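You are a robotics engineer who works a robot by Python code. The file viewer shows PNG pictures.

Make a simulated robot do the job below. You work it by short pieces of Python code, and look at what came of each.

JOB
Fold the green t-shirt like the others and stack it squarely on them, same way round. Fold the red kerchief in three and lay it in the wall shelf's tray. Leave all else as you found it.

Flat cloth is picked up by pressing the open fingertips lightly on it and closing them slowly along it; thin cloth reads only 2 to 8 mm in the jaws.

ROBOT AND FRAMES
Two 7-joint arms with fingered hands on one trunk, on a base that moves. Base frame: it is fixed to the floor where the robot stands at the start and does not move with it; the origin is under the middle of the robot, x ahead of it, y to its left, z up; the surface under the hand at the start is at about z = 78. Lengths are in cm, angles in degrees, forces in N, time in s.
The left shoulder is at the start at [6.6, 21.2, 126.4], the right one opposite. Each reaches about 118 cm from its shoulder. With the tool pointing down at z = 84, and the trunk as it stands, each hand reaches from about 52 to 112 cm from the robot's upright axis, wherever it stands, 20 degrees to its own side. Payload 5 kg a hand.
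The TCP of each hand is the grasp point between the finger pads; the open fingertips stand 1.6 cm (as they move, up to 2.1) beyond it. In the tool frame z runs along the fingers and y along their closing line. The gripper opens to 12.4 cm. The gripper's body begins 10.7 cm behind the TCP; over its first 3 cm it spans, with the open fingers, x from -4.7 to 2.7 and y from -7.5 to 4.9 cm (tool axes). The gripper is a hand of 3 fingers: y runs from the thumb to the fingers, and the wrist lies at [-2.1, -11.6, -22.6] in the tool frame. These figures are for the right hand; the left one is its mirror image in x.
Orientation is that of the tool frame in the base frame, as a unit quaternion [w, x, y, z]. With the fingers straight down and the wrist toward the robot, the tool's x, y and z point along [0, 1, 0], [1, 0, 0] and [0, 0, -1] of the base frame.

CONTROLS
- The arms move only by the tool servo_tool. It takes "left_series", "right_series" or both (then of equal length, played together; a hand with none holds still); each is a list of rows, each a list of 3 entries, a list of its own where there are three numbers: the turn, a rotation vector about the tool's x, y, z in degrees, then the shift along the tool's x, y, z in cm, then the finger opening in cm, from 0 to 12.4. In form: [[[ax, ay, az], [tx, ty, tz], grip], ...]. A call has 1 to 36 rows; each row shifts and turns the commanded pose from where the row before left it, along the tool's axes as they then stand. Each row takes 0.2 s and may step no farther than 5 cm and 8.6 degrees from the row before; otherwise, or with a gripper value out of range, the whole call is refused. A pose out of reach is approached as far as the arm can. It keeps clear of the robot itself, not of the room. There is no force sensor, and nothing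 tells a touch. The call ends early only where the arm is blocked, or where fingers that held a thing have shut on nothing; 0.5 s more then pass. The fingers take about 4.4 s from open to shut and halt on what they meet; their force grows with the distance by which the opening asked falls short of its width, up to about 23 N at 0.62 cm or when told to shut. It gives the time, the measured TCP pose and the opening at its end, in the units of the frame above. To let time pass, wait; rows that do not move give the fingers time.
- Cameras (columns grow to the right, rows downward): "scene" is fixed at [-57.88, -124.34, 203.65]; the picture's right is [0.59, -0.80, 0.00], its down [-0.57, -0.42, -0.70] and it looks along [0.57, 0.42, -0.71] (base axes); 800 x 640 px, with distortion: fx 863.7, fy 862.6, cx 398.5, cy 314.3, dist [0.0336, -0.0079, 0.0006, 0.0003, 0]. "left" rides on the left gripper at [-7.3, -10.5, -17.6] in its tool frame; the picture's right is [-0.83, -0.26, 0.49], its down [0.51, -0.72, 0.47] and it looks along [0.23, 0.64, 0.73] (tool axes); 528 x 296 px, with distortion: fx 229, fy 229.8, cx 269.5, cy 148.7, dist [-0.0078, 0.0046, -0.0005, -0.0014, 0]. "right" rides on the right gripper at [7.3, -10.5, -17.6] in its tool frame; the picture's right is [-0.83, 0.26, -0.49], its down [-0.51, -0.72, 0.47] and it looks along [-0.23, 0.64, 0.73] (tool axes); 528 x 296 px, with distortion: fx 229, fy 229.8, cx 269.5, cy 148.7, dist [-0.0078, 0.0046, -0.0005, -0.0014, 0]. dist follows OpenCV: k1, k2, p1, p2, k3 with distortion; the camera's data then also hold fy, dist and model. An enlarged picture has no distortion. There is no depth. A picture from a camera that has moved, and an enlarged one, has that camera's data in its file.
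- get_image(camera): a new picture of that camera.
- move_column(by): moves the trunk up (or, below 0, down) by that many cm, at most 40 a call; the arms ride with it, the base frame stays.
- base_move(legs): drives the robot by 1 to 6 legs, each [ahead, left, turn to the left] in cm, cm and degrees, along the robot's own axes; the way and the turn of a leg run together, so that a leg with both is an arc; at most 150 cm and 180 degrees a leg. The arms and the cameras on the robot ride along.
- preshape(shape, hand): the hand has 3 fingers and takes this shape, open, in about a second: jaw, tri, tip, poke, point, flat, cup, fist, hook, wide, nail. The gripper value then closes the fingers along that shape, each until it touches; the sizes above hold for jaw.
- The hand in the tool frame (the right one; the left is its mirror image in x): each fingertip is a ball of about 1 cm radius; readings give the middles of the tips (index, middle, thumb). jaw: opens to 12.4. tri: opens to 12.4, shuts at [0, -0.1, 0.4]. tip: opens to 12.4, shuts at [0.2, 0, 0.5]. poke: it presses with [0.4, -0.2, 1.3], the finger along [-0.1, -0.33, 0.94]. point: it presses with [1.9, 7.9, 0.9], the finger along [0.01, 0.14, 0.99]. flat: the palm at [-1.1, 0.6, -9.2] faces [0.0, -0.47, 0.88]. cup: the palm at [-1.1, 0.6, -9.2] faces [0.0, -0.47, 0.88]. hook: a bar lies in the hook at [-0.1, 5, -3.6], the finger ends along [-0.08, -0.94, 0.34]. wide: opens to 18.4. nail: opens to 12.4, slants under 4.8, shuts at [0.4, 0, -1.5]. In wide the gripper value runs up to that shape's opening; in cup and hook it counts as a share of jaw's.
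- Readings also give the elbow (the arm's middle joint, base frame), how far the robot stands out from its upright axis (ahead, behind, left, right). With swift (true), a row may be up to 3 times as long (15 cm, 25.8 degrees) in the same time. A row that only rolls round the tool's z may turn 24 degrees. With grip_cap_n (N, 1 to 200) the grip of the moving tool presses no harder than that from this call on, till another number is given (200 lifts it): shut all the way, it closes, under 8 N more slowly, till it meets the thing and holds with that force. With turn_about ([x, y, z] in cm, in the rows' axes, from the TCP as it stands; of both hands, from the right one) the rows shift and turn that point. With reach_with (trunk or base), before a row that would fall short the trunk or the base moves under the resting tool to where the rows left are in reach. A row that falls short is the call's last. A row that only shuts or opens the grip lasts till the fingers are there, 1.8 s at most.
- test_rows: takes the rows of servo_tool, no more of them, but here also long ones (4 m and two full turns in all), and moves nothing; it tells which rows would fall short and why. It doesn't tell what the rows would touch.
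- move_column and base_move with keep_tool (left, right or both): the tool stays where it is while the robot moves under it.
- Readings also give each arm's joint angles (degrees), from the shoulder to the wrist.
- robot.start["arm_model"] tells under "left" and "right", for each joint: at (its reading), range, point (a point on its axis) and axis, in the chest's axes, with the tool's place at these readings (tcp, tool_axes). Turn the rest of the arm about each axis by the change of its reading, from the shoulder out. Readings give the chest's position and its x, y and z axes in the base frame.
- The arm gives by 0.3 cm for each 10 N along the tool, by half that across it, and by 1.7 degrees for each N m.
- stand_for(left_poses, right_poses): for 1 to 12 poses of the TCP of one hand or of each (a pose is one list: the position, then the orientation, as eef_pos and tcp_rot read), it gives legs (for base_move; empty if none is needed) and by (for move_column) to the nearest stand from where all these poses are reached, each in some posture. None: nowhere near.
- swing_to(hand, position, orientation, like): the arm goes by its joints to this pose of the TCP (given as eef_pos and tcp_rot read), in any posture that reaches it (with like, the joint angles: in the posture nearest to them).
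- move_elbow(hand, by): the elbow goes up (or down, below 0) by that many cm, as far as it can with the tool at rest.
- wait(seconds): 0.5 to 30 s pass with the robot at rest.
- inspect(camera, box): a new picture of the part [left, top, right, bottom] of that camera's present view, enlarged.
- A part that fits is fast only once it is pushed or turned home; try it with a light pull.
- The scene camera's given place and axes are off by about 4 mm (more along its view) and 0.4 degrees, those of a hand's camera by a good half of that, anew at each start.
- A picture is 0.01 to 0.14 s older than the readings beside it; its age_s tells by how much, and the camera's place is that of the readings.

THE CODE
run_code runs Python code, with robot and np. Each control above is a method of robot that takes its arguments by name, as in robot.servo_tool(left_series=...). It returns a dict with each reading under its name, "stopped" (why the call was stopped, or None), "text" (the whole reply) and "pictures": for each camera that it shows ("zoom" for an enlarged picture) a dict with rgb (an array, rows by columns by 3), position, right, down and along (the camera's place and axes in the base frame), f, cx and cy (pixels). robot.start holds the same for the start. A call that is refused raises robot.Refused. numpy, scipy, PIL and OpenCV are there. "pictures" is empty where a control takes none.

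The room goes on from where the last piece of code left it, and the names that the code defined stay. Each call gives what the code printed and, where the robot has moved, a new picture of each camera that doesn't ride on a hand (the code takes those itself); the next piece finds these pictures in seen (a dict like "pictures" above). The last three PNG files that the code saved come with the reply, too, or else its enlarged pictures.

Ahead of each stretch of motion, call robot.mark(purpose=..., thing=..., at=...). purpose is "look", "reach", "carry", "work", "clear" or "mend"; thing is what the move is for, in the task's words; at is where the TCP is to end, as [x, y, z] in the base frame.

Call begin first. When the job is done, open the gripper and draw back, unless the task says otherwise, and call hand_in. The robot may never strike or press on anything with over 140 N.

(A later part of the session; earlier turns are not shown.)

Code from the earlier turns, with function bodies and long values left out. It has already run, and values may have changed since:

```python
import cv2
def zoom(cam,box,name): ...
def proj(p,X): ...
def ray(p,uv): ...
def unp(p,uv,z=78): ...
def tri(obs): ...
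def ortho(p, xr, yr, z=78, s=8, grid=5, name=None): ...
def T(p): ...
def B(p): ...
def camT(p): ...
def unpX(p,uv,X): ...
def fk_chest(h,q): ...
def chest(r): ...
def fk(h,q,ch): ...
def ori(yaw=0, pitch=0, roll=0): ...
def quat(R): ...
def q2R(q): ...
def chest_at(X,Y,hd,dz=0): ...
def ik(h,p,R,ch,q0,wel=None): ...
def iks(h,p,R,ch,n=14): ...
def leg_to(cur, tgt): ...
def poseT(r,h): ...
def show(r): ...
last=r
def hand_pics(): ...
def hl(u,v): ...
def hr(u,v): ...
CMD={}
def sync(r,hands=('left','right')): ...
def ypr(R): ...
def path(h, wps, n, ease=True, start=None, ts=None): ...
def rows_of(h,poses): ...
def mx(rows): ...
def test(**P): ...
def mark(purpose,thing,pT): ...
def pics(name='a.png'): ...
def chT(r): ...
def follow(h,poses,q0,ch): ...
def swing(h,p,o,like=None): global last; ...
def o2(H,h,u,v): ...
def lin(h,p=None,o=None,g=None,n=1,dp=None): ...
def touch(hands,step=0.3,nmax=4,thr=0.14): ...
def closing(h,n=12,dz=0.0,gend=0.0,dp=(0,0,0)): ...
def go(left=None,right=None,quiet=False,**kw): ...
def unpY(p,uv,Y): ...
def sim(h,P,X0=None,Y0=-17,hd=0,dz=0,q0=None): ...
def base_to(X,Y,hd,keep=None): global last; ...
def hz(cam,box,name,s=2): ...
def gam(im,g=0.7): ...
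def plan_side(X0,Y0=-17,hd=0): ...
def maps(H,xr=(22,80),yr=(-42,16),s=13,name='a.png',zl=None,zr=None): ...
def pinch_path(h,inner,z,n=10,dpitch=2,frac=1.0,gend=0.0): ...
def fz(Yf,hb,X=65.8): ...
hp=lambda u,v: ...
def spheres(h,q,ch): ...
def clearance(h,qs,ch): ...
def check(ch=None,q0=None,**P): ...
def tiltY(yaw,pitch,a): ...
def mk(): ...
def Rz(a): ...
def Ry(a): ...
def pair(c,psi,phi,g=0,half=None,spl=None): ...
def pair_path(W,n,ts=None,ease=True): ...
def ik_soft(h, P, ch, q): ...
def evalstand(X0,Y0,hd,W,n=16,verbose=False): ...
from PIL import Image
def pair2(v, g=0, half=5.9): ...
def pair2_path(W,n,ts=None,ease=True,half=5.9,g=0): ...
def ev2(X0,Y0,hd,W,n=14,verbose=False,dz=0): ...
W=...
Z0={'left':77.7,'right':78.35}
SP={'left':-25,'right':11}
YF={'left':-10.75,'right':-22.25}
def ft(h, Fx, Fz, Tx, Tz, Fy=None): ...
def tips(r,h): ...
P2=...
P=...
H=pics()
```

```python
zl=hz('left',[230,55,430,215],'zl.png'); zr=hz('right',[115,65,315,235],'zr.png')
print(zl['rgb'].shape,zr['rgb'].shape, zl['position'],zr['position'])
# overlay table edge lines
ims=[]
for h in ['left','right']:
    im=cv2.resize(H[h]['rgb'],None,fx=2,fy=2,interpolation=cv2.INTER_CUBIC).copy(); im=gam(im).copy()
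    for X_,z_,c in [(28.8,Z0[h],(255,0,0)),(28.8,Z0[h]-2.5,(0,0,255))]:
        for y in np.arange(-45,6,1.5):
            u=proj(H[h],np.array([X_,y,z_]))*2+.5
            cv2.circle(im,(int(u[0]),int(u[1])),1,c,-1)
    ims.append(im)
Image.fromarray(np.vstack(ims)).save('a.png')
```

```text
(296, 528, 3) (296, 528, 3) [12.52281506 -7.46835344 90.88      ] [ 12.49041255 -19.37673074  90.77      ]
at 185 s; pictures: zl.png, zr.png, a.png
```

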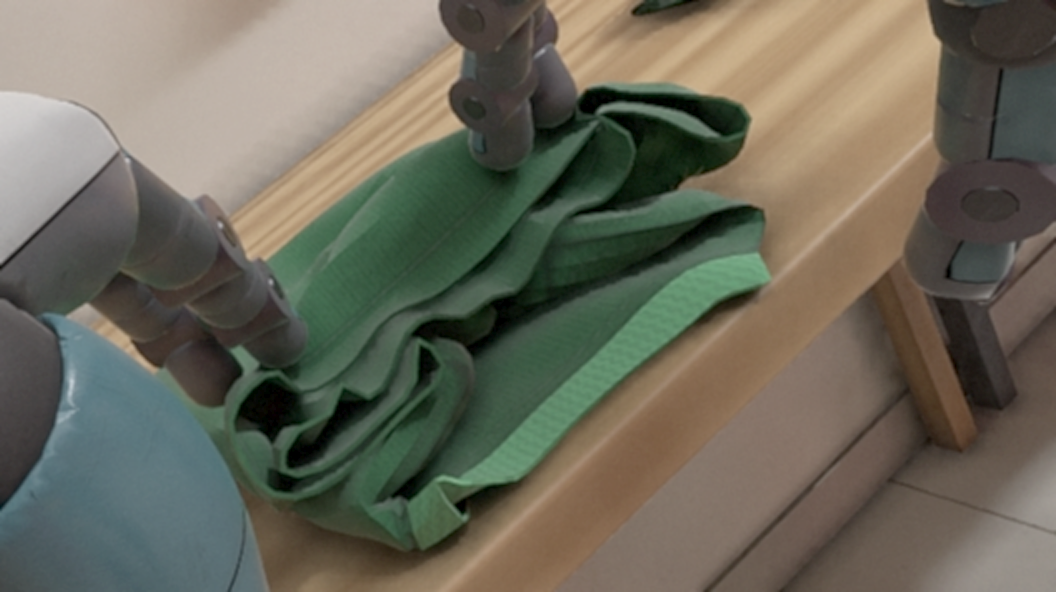

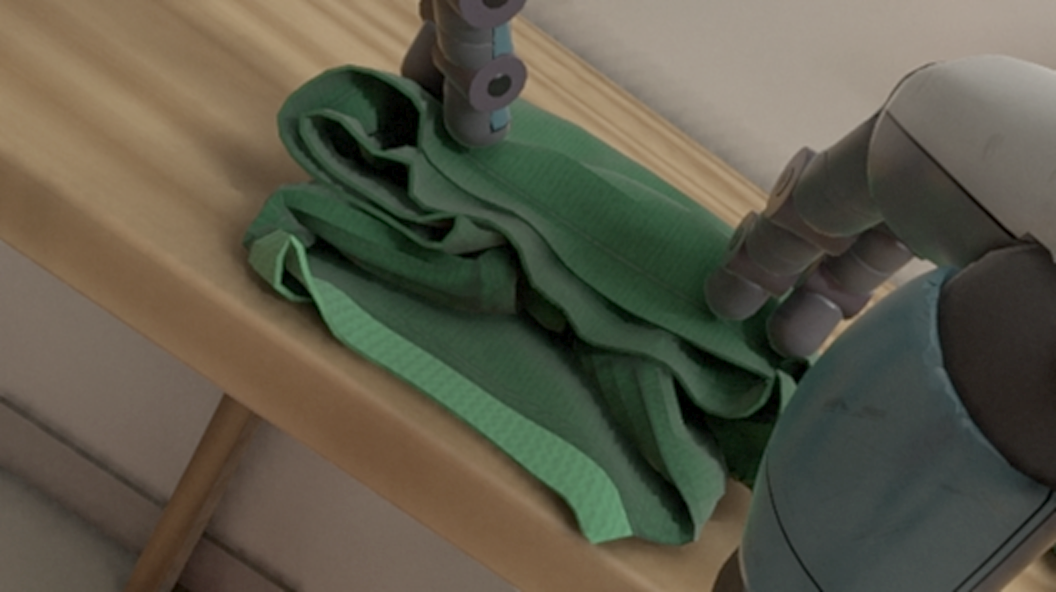

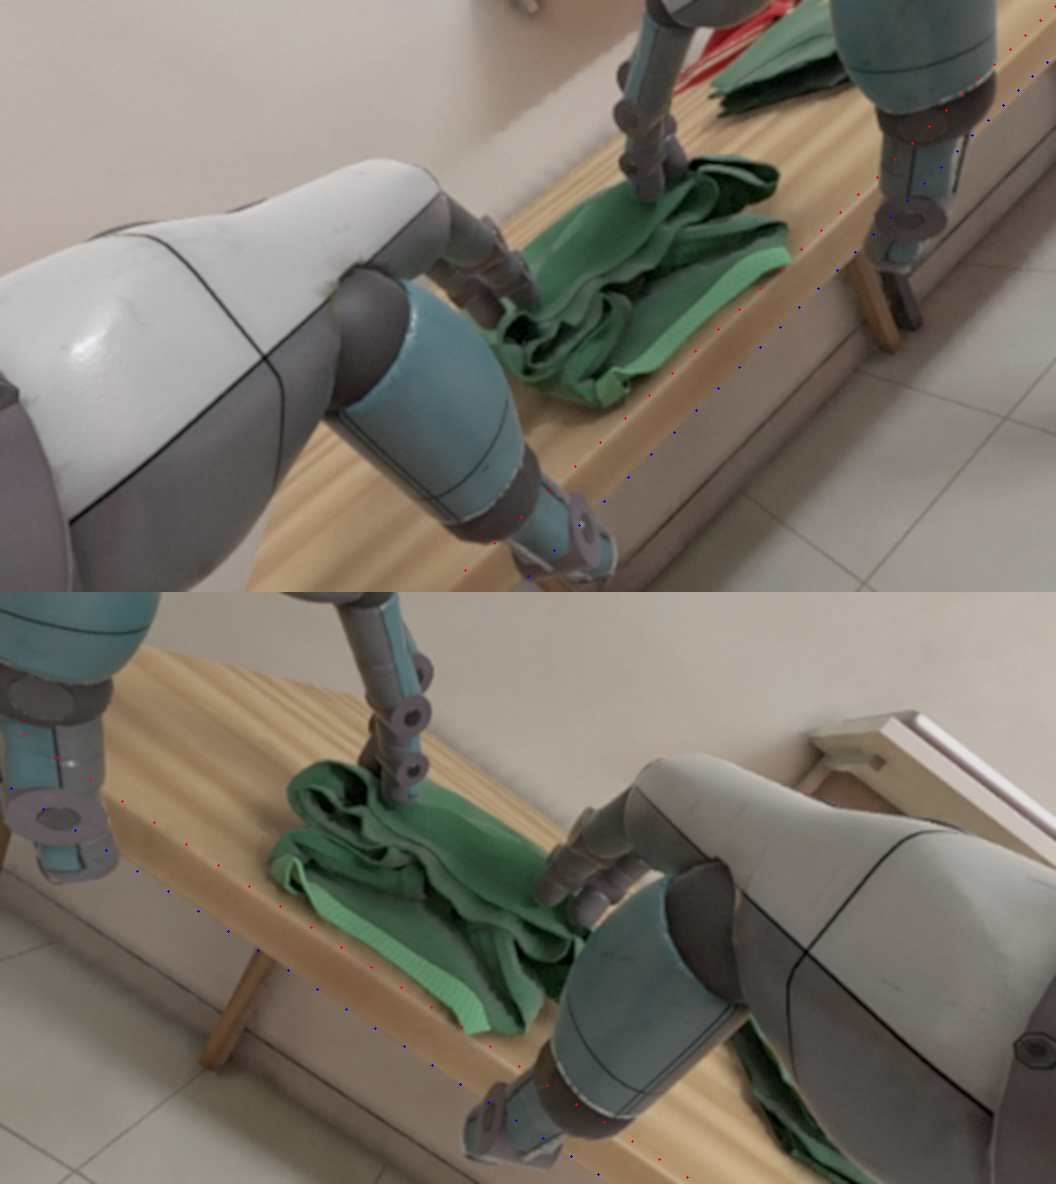

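```python
P={h:path(h,[ft(h,35.3,3.4,26.7,-1.6),ft(h,34.2,2.1,26.7,-2.1)],7) for h in CMD}
mark('reach','green t-shirt',(P['left'][-1]['p']+P['right'][-1]['p'])/2)
r=go(**P)
print({h:tips(last,h).round(2).tolist() for h in CMD})
H=pics()
zl=hz('left',[230,55,430,215],'zl.png'); zr=hz('right',[115,65,315,235],'zr.png')
z1=camT(zoom('scene',[190,240,360,376],'z1.png'))
```

```text
t 187.0 stopped None
left T [30.19 -8.94 78.17] ypr [-25.2  27.2  -0.1] grip 7.18 elbow [-28.  14.  80.] q [22.5, 12.8, -12.1, 117.9, 21.7, -48.4, -8.9]
right T [ 30.2  -23.    78.78] ypr [11.  28.7  0.1] grip 6.21 elbow [-28. -48.  80.] q [22.9, 13.2, -21.8, 119.7, -7.7, -49.3, 20.4]
base T [-36.4 -17. ] 0.1 chest z 127.32
 err left [-0.07 -0.02  0.07] 0.35 grip 7.18 tips [[-0.87, 4.4, 0.49], [1.55, 4.51, 0.53], [0.07, -4.58, 0.44]]
 err right [-0.04  0.02  0.04] 0.13 grip 6.21 tips [[0.95, 4.03, 0.51], [-1.51, 4.17, 0.46], [-0.01, -4.05, 0.25]]
EXTRA ["left joints allow a turn about the tool's z of: [280.0, -90.0]", "right joints allow a turn about the tool's z of: [100.0, -300.0]"]
{'left': [[33.57, -11.48, 79.75], [34.7, -9.34, 79.76], [26.72, -7.23, 75.68]], 'right': [[33.73, -21.35, 80.27], [34.3, -23.74, 80.38], [26.83, -23.66, 76.62]]}
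at 187 s; pictures: scene, zl.png, zr.png, z1.png
```

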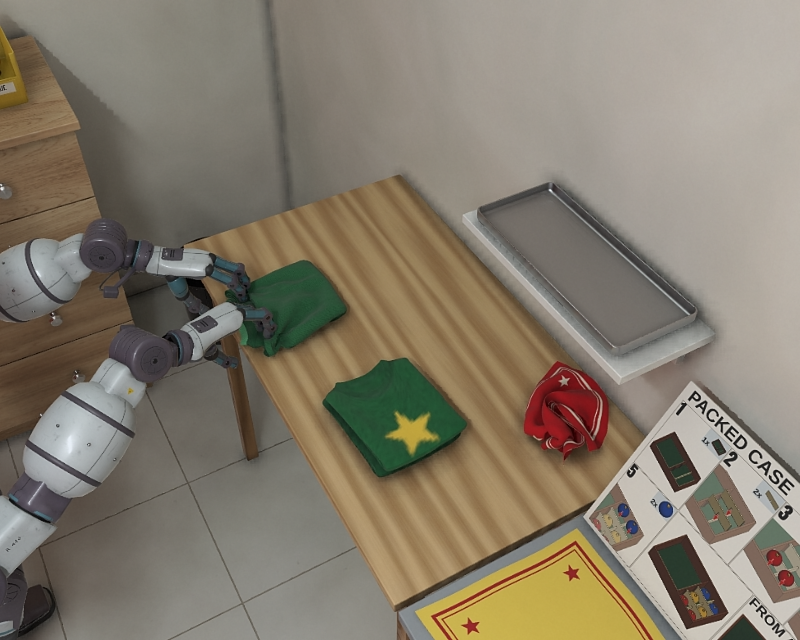

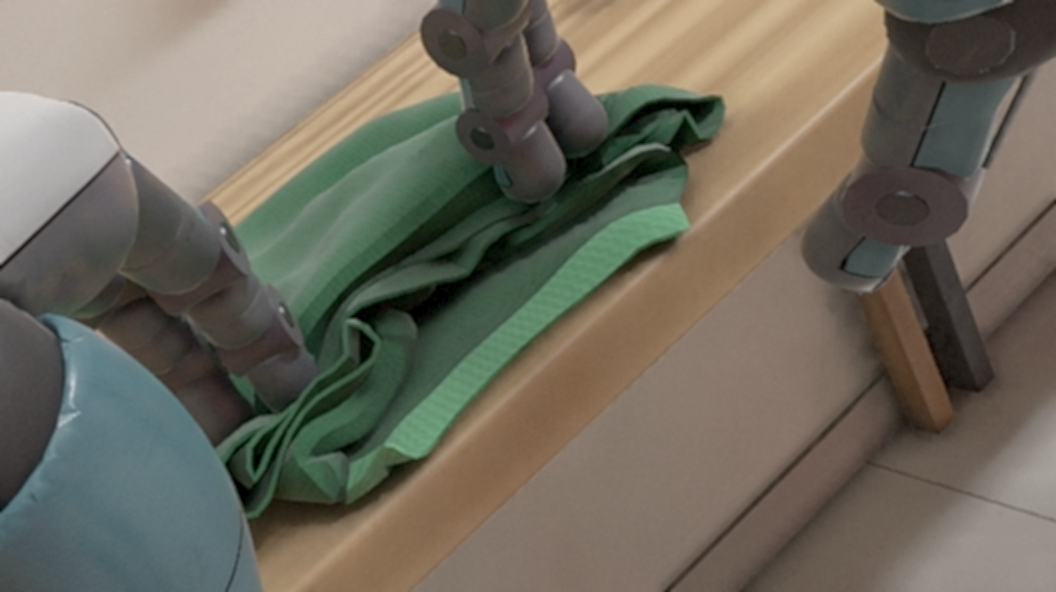

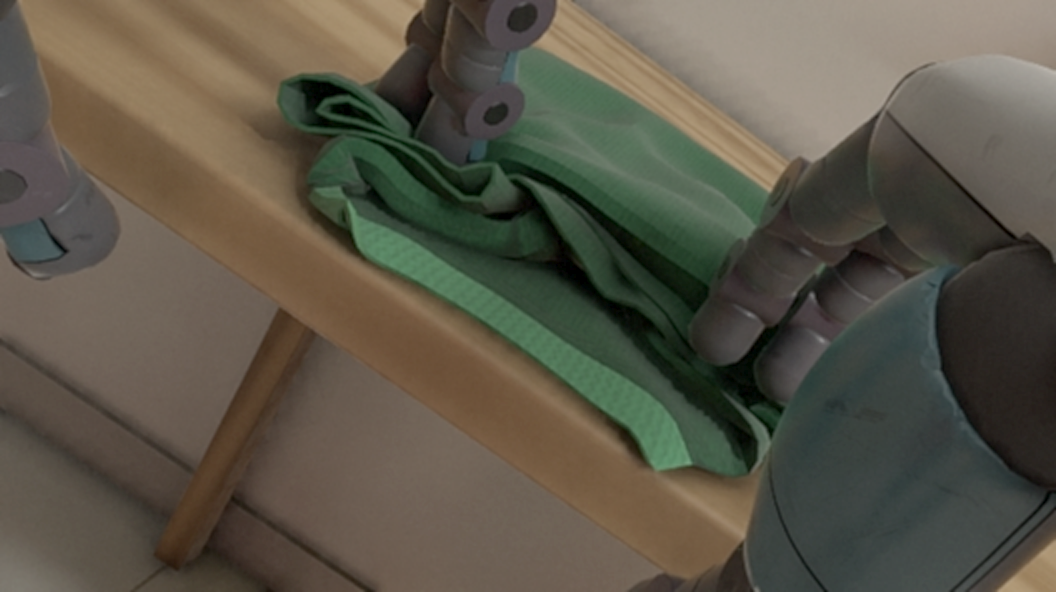

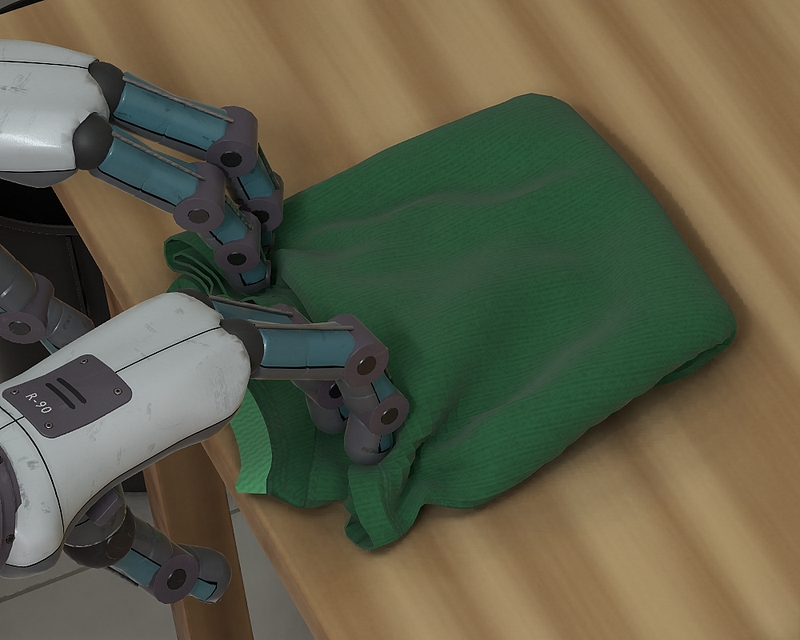

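```python
for nm,uv,z in [('hemR tip',(362,548),79),('hemR back',(425,505),79),('bulgeR',(470,505),78.7),('side mid',(570,452),78.7),('foldR',(735,335),79.2),('foldL',(535,95),80.2),('sideL',(290,198),80),('hemL',(168,245),80),('shoulderR',(305,505),78.5),('collarR',(238,492),78.3),('midfinger',(368,445),80.0)]:
    print(nm,np.round(unp(z1,uv,z),1))
def t2(a,b): 
    return tri([(zl,((a[0]+.5)/2-.5,(a[1]+.5)/2-.5)),(zr,((b[0]+.5)/2-.5,(b[1]+.5)/2-.5))])
print('hemL',t2((255,515),(290,125)),'\ncollarR',t2((688,230),(655,470)),'\nflapL',t2((352,320),(497,165)),'\nshR',t2((688,170),(748,475)))
print('hemR',tri([(zl,(720/2,105/2)),(z1,(362,545))]))
print('shoulderL',np.round(unp(zr,(310/2,190/2),79),1), 'outer hem mid', t2((400,265),(590,200)))
im=ortho(z1,(24,54),(-32,-2),z=79.3,s=28,grid=2); Image.fromarray(gam(im)).save('a.png')
```

```text
hemR tip [ 30.8 -27.3  79. ]
hemR back [ 34.1 -26.4  79. ]
bulgeR [ 35.8 -27.   78.7]
side mid [ 40.7 -26.3  78.7]
foldR [ 49.7 -24.   79.2]
foldL [48.4 -6.6 80.2]
sideL [36.  -7.3 80. ]
hemL [30.2 -7.5 80. ]
shoulderR [ 29.8 -23.5  78.5]
collarR [ 27.7 -21.2  78.3]
midfinger [ 33.1 -23.   80. ]
hemL (array([31.16, -8.31, 78.81]), array([0.25, 0.25])) 
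collarR (array([ 28.56, -21.47,  78.01]), array([0.26, 0.26])) 
flapL (array([ 31.51, -13.5 ,  81.08]), array([0.31, 0.31])) 
shR (array([ 30.51, -23.85,  78.25]), array([0.3, 0.3]))
hemR (array([ 31.13, -26.52,  78.36]), array([0.08, 0.08]))
shoulderL [ 29.1 -10.6  79. ] outer hem mid (array([ 32.67, -15.87,  81.16]), array([0.52, 0.52]))
at 187 s; pictures: a.png
```

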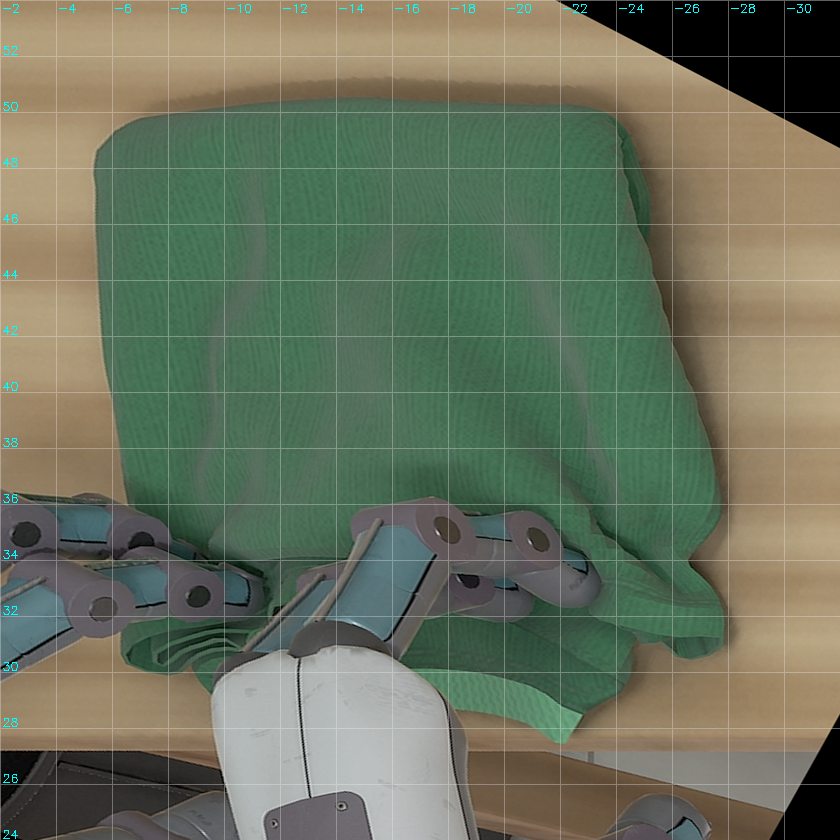

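```python
YF={'left':-10.8,'right':-22.7}
P={'left':path('left',[ft('left',34.4,4.4,26.6,-1.4,-10.6),ft('left',36.3,4.7,26.6,-1.2,-10.4),ft('left',36.2,3.2,26.7,-1.7,-10.4),ft('left',35.8,1.85,26.7,-2.1)],16,ts=[0.25,0.52,0.72,1]),
   'right':path('right',[ft('right',34.4,4.4,26.6,-1.4,-22.8),ft('right',36.7,4.7,26.6,-1.2,-24.3),ft('right',36.6,2.9,26.7,-1.7,-24.3),ft('right',35.8,1.85,26.7,-2.1)],16,ts=[0.25,0.52,0.72,1])}
mark('reach','green t-shirt',(P['left'][-1]['p']+P['right'][-1]['p'])/2)
r=go(**P)
print({h:tips(last,h).round(2).tolist() for h in CMD})
H=pics()
zl=hz('left',[230,55,430,215],'zl.png'); zr=hz('right',[115,65,315,235],'zr.png')
z1=camT(zoom('scene',[190,240,360,376],'z1.png'))
```

```text
t 190.9 stopped None
left T [31.11 -8.6  78.08] ypr [-25.1  21.5  -0.1] grip 8.74 elbow [-25.  14.  80.] q [26.2, 12.9, -12.9, 116.7, 20.6, -56.2, -6.7]
right T [ 31.03 -23.59  78.69] ypr [10.9 23.4  0. ] grip 8.03 elbow [-25. -49.  80.] q [26.8, 14.6, -22.6, 118.9, -3.7, -56.5, 20.2]
base T [-36.4 -17. ] 0.1 chest z 127.32
 err left [0.01 0.01 0.09] 0.12 grip 8.74 tips [[-0.9, 5.23, 0.48], [1.48, 5.32, 0.53], [0.04, -5.31, 0.35]]
 err right [-0.05  0.03  0.05] 0.34 grip 8.03 tips [[0.78, 4.99, 0.55], [-1.63, 5.0, 0.46], [0.04, -5.13, 0.38]]
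EXTRA ["left joints allow a turn about the tool's z of: [270.0, -80.0]", "right joints allow a turn about the tool's z of: [90.0, -290.0]"]
{'left': [[35.3, -11.55, 79.55], [36.4, -9.44, 79.53], [26.77, -6.52, 75.81]], 'right': [[35.59, -21.92, 80.17], [36.02, -24.29, 80.25], [26.55, -24.42, 76.3]]}
at 191 s; pictures: scene, zl.png, zr.png, z1.png
```

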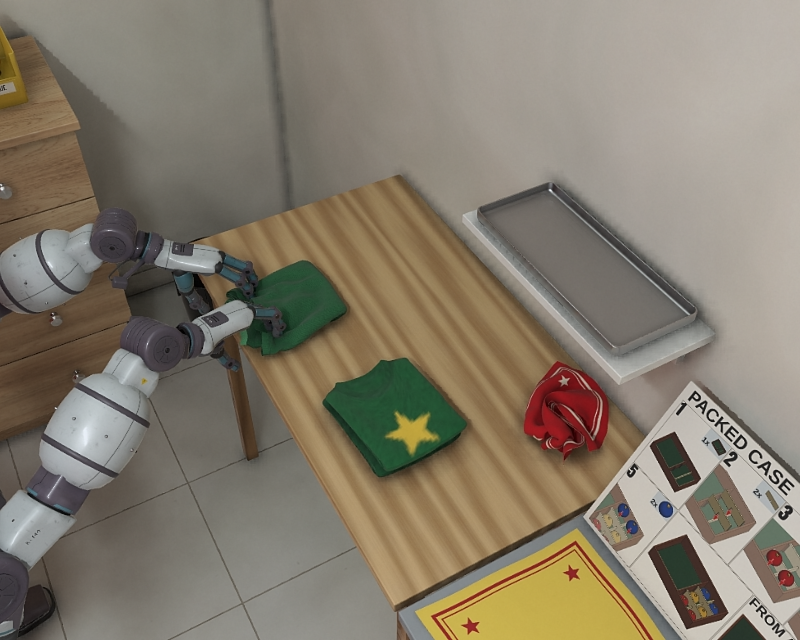

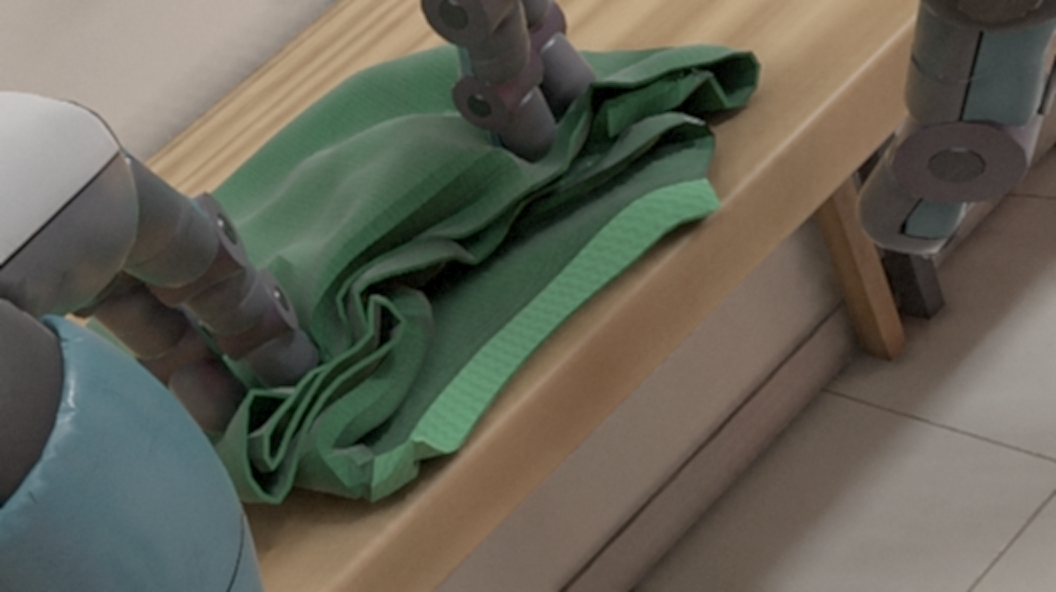

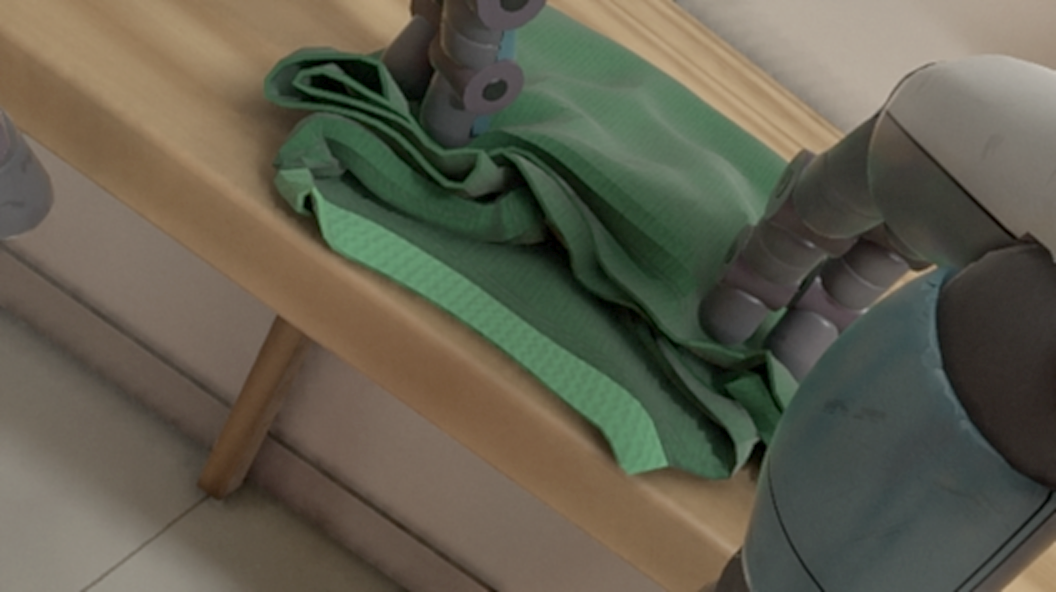

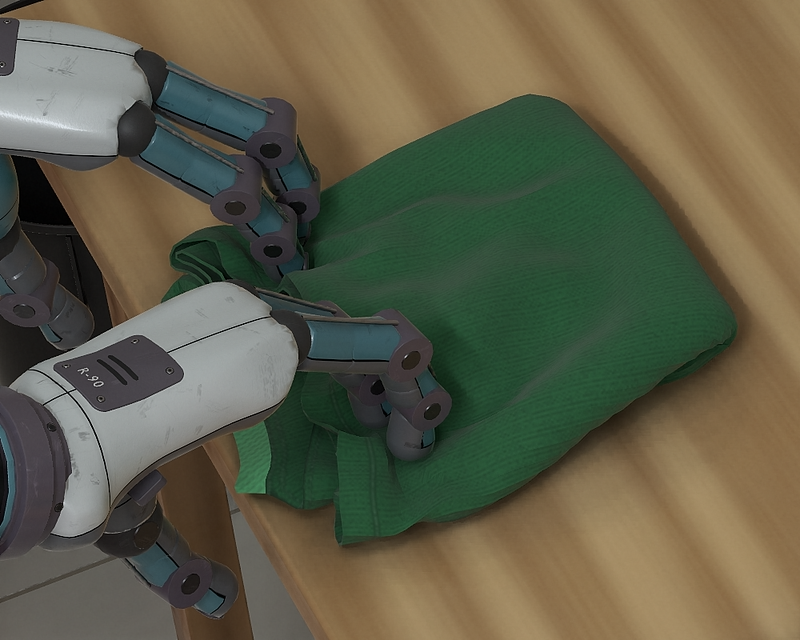

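```python
r=go(**{h:lin(h,dp=(0,0,-0.45),n=2) for h in CMD})
print({h:tips(last,h).round(2).tolist() for h in CMD})
```

```text
t 191.8 stopped None
left T [31.08 -8.59 77.77] ypr [-25.1  21.7  -0.1] grip 8.56 elbow [-25.  14.  80.] q [26.0, 13.0, -12.9, 116.4, 20.7, -55.5, -6.9]
right T [ 30.98 -23.61  78.27] ypr [10.9 23.5 -0. ] grip 8.03 elbow [-25. -49.  80.] q [26.5, 14.6, -22.6, 118.5, -3.8, -55.8, 20.3]
base T [-36.4 -17. ] 0.1 chest z 127.32
 err left [-0.02  0.02  0.23] 0.28 grip 8.56 tips [[-0.92, 5.4, 0.37], [1.55, 5.41, 0.52], [0.04, -5.31, 0.35]]
 err right [-0.1   0.01  0.08] 0.43 grip 8.03 tips [[0.78, 4.99, 0.55], [-1.63, 5.0, 0.46], [0.04, -5.13, 0.38]]
EXTRA ["left joints allow a turn about the tool's z of: [270.0, -80.0]", "right joints allow a turn about the tool's z of: [90.0, -290.0]"]
{'left': [[35.36, -11.61, 79.43], [36.46, -9.4, 79.29], [26.74, -6.52, 75.48]], 'right': [[35.54, -21.94, 79.76], [35.97, -24.31, 79.84], [26.5, -24.44, 75.88]]}
at 192 s; pictures: scene
```

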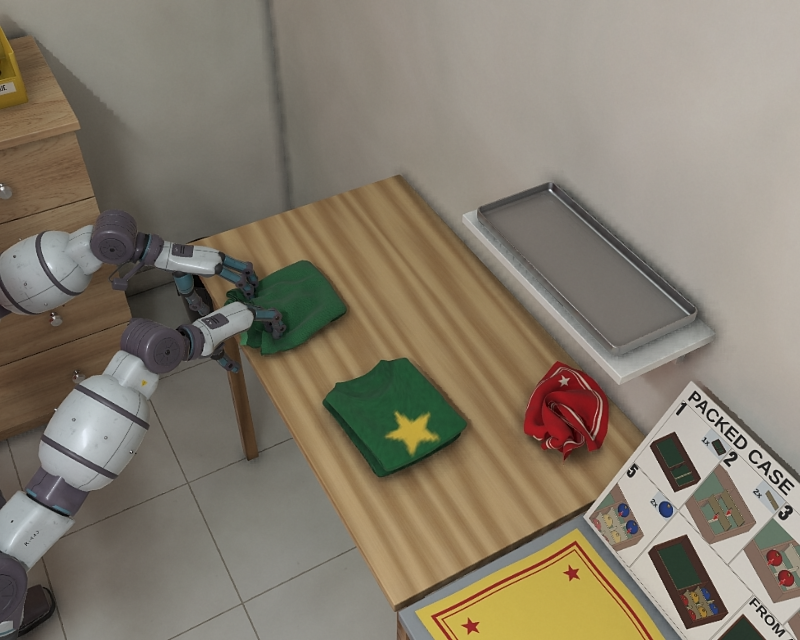

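```python
FZ={'left':1.5,'right':1.22}
P={h:path(h,[ft(h,35.6,FZ[h],26.7,-2.7),ft(h,32.2,FZ[h],26.9,-3.0)],9,ts=[0.2,1]) for h in CMD}
mark('work','green t-shirt',(P['left'][-1]['p']+P['right'][-1]['p'])/2)
r=go(**P)
print({h:tips(last,h).round(2).tolist() for h in CMD})
H=pics()
zl=hz('left',[230,75,430,235],'zl.png'); zr=hz('right',[115,75,315,245],'zr.png')
z1=camT(zoom('scene',[190,240,360,376],'z1.png'))
```

```text
t 194.2 stopped None
left T [29.29 -9.49 77.48] ypr [-25.2  37.7  -0.2] grip 5.55 elbow [-32.  16.  80.] q [17.6, 14.9, -13.2, 116.5, 25.0, -31.2, -11.6]
right T [ 29.19 -23.27  77.92] ypr [11.  37.7 -0.1] grip 4.94 elbow [-33. -47.  80.] q [17.1, 12.4, -20.3, 118.6, -14.8, -34.5, 23.6]
base T [-36.4 -17. ] 0.1 chest z 127.32
 err left [-0.01 -0.04  0.17] 0.36 grip 5.55 tips [[-0.83, 3.68, 0.49], [1.51, 3.81, 0.44], [-0.05, -3.65, 0.42]]
 err right [-0.09 -0.    0.11] 0.29 grip 4.94 tips [[0.86, 3.36, 0.46], [-1.53, 3.31, 0.54], [0.05, -3.5, 0.26]]
EXTRA ["left joints allow a turn about the tool's z of: [290.0, -20.0]", "right joints allow a turn about the tool's z of: [10.0, -300.0]"]
{'left': [[31.84, -11.6, 79.35], [32.91, -9.51, 79.46], [26.88, -8.42, 74.92]], 'right': [[31.91, -21.86, 79.61], [32.38, -24.21, 79.52], [26.62, -23.72, 75.57]]}
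at 195 s; pictures: scene, zl.png, zr.png, z1.png
```

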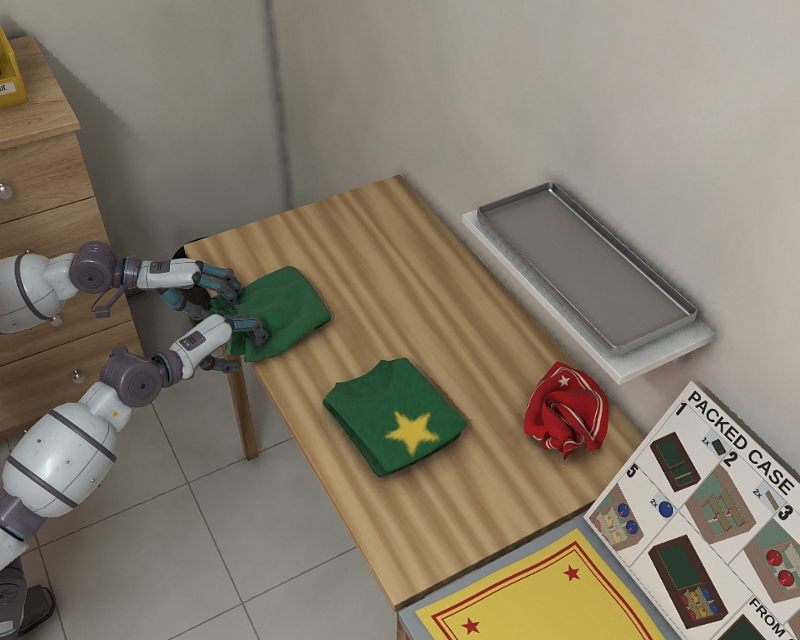

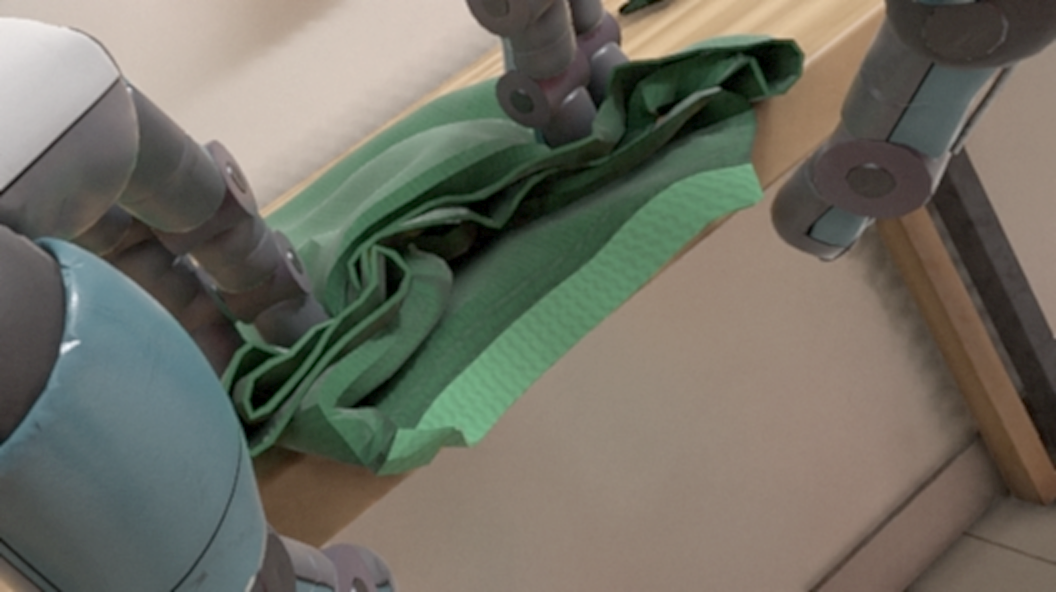

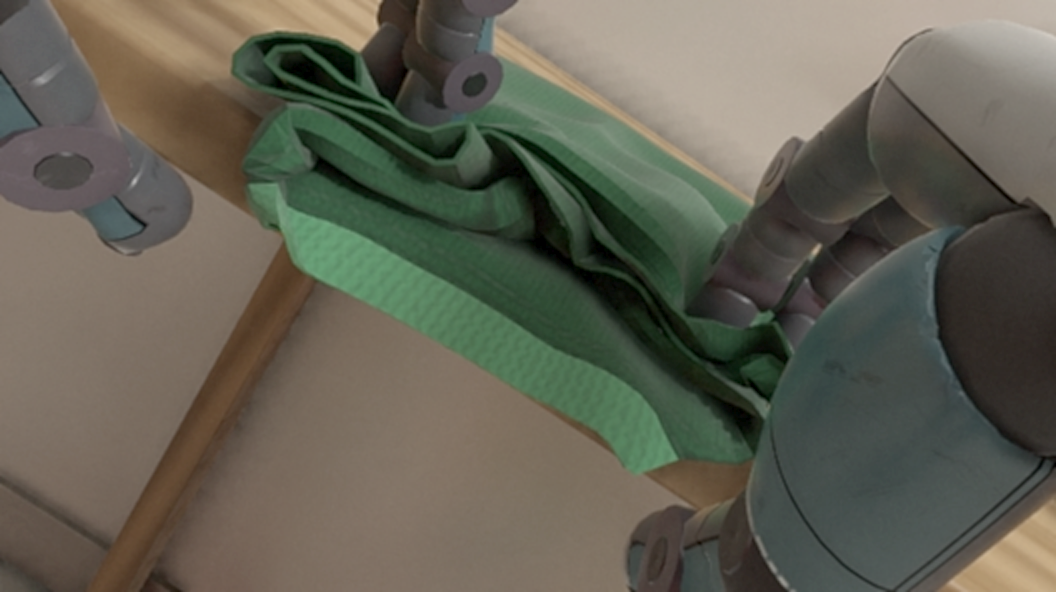

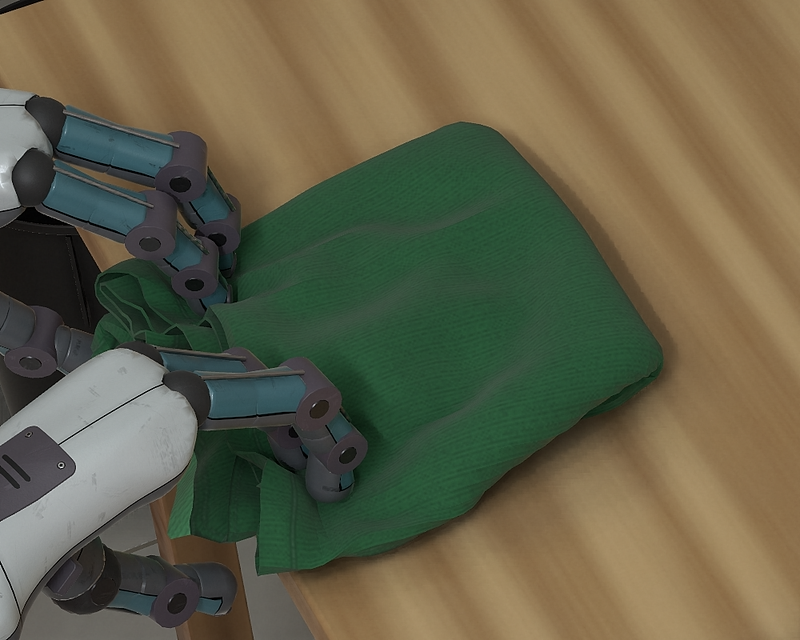

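```python
YF={'left':-11.0,'right':-22.4}
P={}
for h in CMD:
    w=[ft(h,29.6,FZ[h]+0.03,26.8,-2.7),ft(h,28.7,FZ[h]+0.08,26.8,-1.3),ft(h,28.1,FZ[h]+0.2,26.9,FZ[h]+0.2-1.65)]
    w[-1]=(w[-1][0],w[-1][1],0.0)
    P[h]=path(h,w,15,ts=[0.45,0.75,1],ease=False); P[h]+= [dict(P[h][-1])]*2
    print([ (a[0].round(1),np.round(a[1]),round(a[2],1)) for a in w])
mark('work','green t-shirt',(P['left'][-1]['p']+P['right'][-1]['p'])/2)
r=go(**P)
print({h:tips(last,h).round(2).tolist() for h in CMD})
H=pics()
z1=camT(zoom('scene',[180,250,350,386],'z1.png'))
```

```text
[(array([ 27.9, -10.2,  77.4]), array([-25.,  54.,   0.]), np.float64(3.1)), (array([ 27.4, -10.4,  78.1]), array([-25.,  54.,   0.]), np.float64(1.5)), (array([ 27.2, -10.6,  78.9]), array([-25.,  51.,   0.]), 0.0)]
[(array([ 27.8, -22.7,  77.9]), array([11., 54.,  0.]), np.float64(2.8)), (array([ 27.4, -22.7,  78.6]), array([11., 53.,  0.]), np.float64(1.1)), (array([ 27.1, -22.6,  79.2]), array([11., 53.,  0.]), 0.0)]
t 198.5 stopped None
left T [ 27.18 -10.58  78.95] ypr [-25.   51.3  -0.1] grip 0.99 elbow [-36.  18.  81.] q [12.9, 17.8, -16.3, 115.8, 28.3, -10.6, -14.8]
right T [ 27.09 -22.57  79.3 ] ypr [10.6 53.3  0.1] grip 1.09 elbow [-40. -41.  80.] q [8.5, 4.1, -14.5, 116.6, -25.0, -10.2, 24.4]
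base T [-36.4 -17. ] 0.1 chest z 127.32
 err left [ 0.   -0.01  0.09] 0.1 grip 0.99 tips [[-0.82, 1.47, 0.57], [1.46, 1.38, 0.42], [-0.15, -0.86, 0.21]]
 err right [-0.06  0.01  0.09] 0.42 grip 1.09 tips [[0.88, 1.41, 0.4], [-1.61, 1.35, 0.44], [0.22, -0.67, 0.11]]
EXTRA ["left joints allow a turn about the tool's z of: [120.0, -10.0]", "right joints allow a turn about the tool's z of: [0.0, -300.0]"]
{'left': [[28.07, -11.9, 79.74], [28.88, -9.76, 79.76], [26.78, -10.56, 78.15]], 'right': [[28.07, -21.49, 80.19], [28.53, -23.94, 80.12], [26.74, -22.41, 78.7]]}
at 199 s; pictures: scene, a.png, z1.png
```

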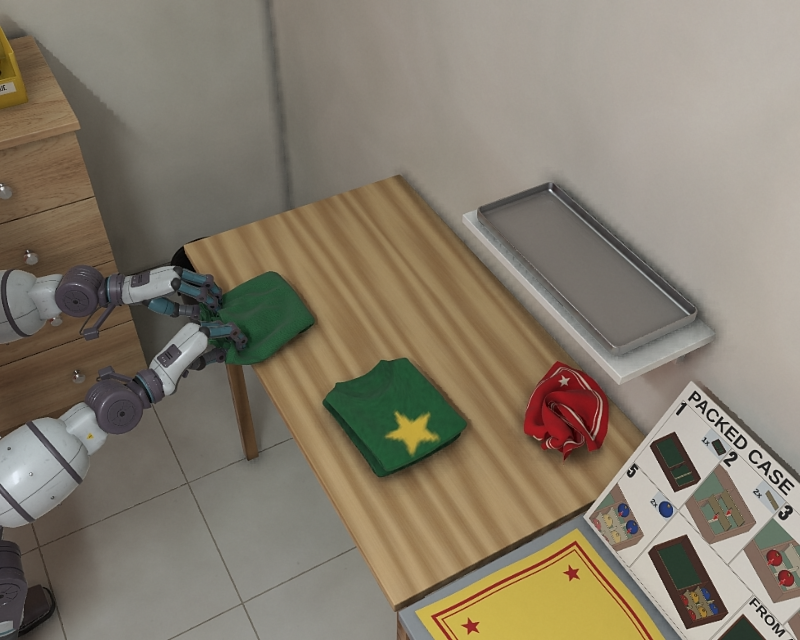

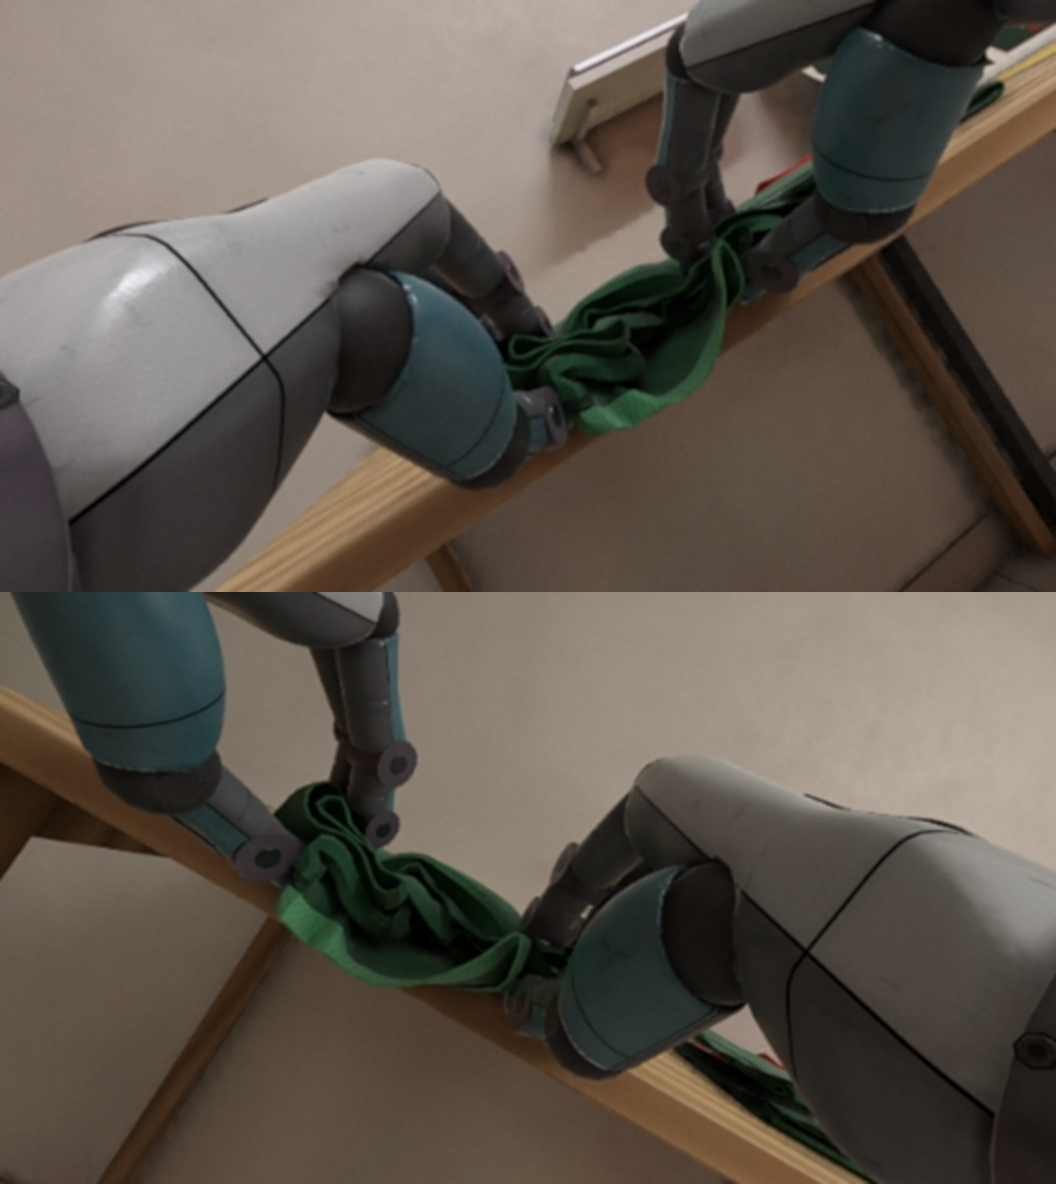

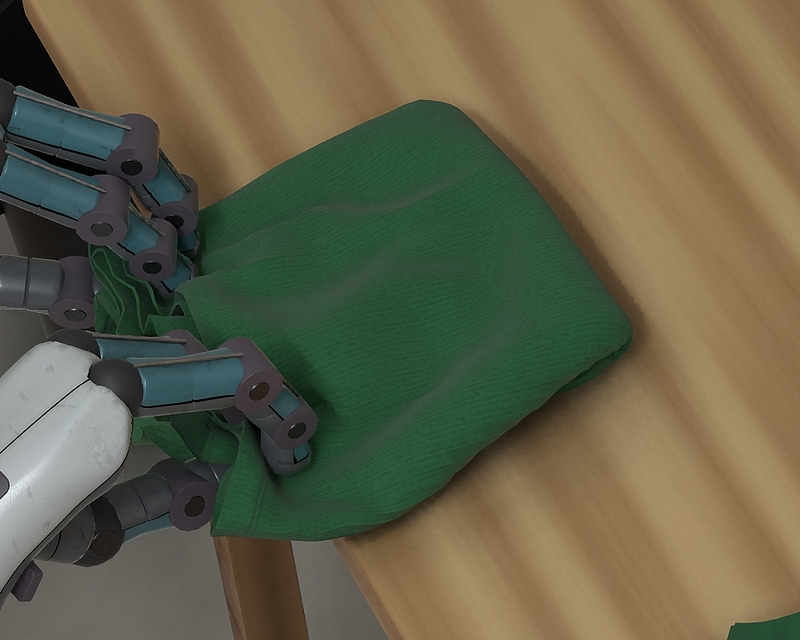

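```python
HANG=[46.0,-65.5,103,95,15,-22,-44,-18,-7]
Wl=[HANG,[45.4,-57,95,95,-14,-14,-48,-9,-11],[44.6,-47.5,86.3,95,-38,-10,-48,-5,-12]]
for S in [(-30,-62,0),(-30,-66,10),(-31,-72,17),(-28,-72,17),(-30,-78,22),(-27,-82,28)]:
    ev2(*S,Wl)
def relpose(v,S,S0):
    v=list(v); p=Rz(S0[2])@Rz(-S[2])@(np.array(v[:3])-[S[0],S[1],0])+[S0[0],S0[1],0]
    return list(p)+[v[3]-S[2]+S0[2]]+v[4:]
S1=(-30,-77,21)
CAR=relpose(HANG,S1,(-36.4,-17,0.1)); print(np.round(CAR,1))
c0=(CMD['left']['p']+CMD['right']['p'])/2
w0=list(c0)+[0,ypr(CMD['left']['R'])[1]/2+ypr(CMD['right']['R'])[1]/2,-25,0,11,0]
PL,PR=pair2_path([w0,[30.5,-16.6,86.5,0,42,-23,-9,9,3],[37,-17.2,97.5,4,26,-18,-22,5,7],[38.3,-25,102.5,38,18,-20,-34,-7,2],CAR],34,half=6.0)
Q=check(left=PL,right=PR); test(left=PL,right=PR)
```

```text
(-30, -62, 0, 0) {'left': (0.0, 4, 6, {}), 'right': (0.0, 21, 2, {})} aa (-0.3, 'cam', 'ball', 8)
(-30, -66, 10, 0) {'left': (0.0, 5, 6, {}), 'right': (0.0, 24, 6, {})} aa (1.2, 'cam', 'ball', 7)
(-31, -72, 17, 0) {'left': (0.0, 8, 6, {}), 'right': (0.0, 24, 6, {})} aa (2.5, 'cam', 'ball', 7)
(-28, -72, 17, 0) {'left': (0.0, 6, 6, {}), 'right': (0.0, 22, 6, {})} aa (3.0, 'cam', 'cam', 5)
(-30, -78, 22, 0) {'left': (0.0, 9, 6, {}), 'right': (0.0, 24, 4, {})} aa (3.0, 'cam', 'cam', 5)
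(-27, -82, 28, 0) {'left': (0.0, 10, 6, {}), 'right': (0.0, 22, 6, {})} aa (3.0, 'cam', 'cam', 5)
[ 38.7 -33.4 103.   74.1  15.  -22.  -44.  -18.   -7. ]
left err 0.0 margin 0 q [ 39. -23. -38. 111. -61. -90.  87.] elbow [-16. -17.  85.] {}
right err 0.0 margin 18 q [ 65.  26. -12.  99.  62. -84. -32.] elbow [  1. -59.  95.] {}
arm-arm (2.2, 'cam', 'ball', 33)
{'left_series': (34, (np.float64(2.05), np.float64(5.03))), 'right_series': (34, (np.float64(2.11), np.float64(4.01)))}
every row is in reach
left fingertips at the last pose, as now bent (base frame): [[18.6, -42.4, 103.2], [17.8, -40.9, 101.7], [16.4, -43.3, 102.6]]
right fingertips at the last pose, as now bent (base frame): [[27.0, -48.6, 103.2], [28.2, -50.7, 103.5], [25.5, -50.4, 103.1]]
at 199 s; pictures: scene
```

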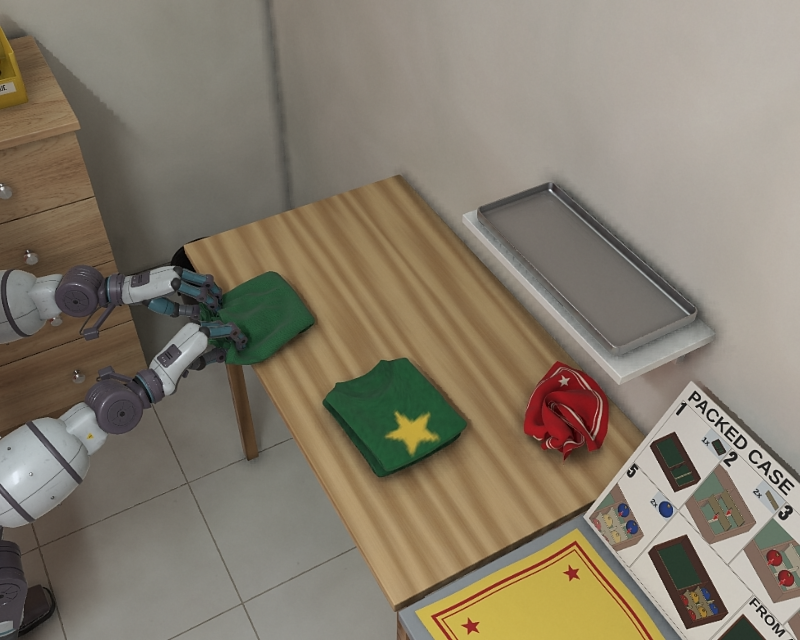

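```python
S1=(-28.5,-81,24)
CAR=relpose(HANG,S1,(-36.4,-17,0.1)); print(np.round(CAR,1))
PL,PR=pair2_path([w0,[30.5,-16.6,86.5,0,42,-23,-9,9,3],[37,-17.2,97.5,4,26,-18,-22,5,7],[38.3,-24,102.5,37,18,-20,-34,-7,2],CAR],32,half=6.0)
mark('carry','green t-shirt',CAR[:3])
r=go(left=PL,right=PR)
H=pics()
```

```text
[ 38.  -33.  103.   71.1  15.  -22.  -44.  -18.   -7. ]
t 205.5 stopped None
left T [ 32.29 -31.05 102.79] ypr [ 49.   15.2 -44. ] grip 0.77 elbow [-1. -1. 88.] q [59.3, -2.2, -55.0, 113.7, -37.1, -111.1, 104.8]
right T [ 43.54 -34.9  103.36] ypr [53.1 15.2 -6.8] grip 0.93 elbow [ -0. -61.  96.] q [63.9, 29.0, -14.3, 101.8, 61.9, -80.6, -26.8]
base T [-36.4 -17. ] 0.1 chest z 127.33
 err left [-0.03  0.02  0.09] 0.16 grip 0.77 tips [[-1.06, 1.3, 0.59], [1.56, 1.31, 0.47], [-0.01, -1.04, 0.2]]
 err right [-0.13  0.06  0.06] 0.31 grip 0.93 tips [[0.9, 1.44, 0.52], [-1.6, 1.35, 0.24], [0.22, -0.67, 0.11]]
EXTRA ["left joints allow a turn about the tool's z of: [190.0, -30.0]", "right joints allow a turn about the tool's z of: [50.0, -160.0]"]
at 206 s; pictures: scene, a.png
```

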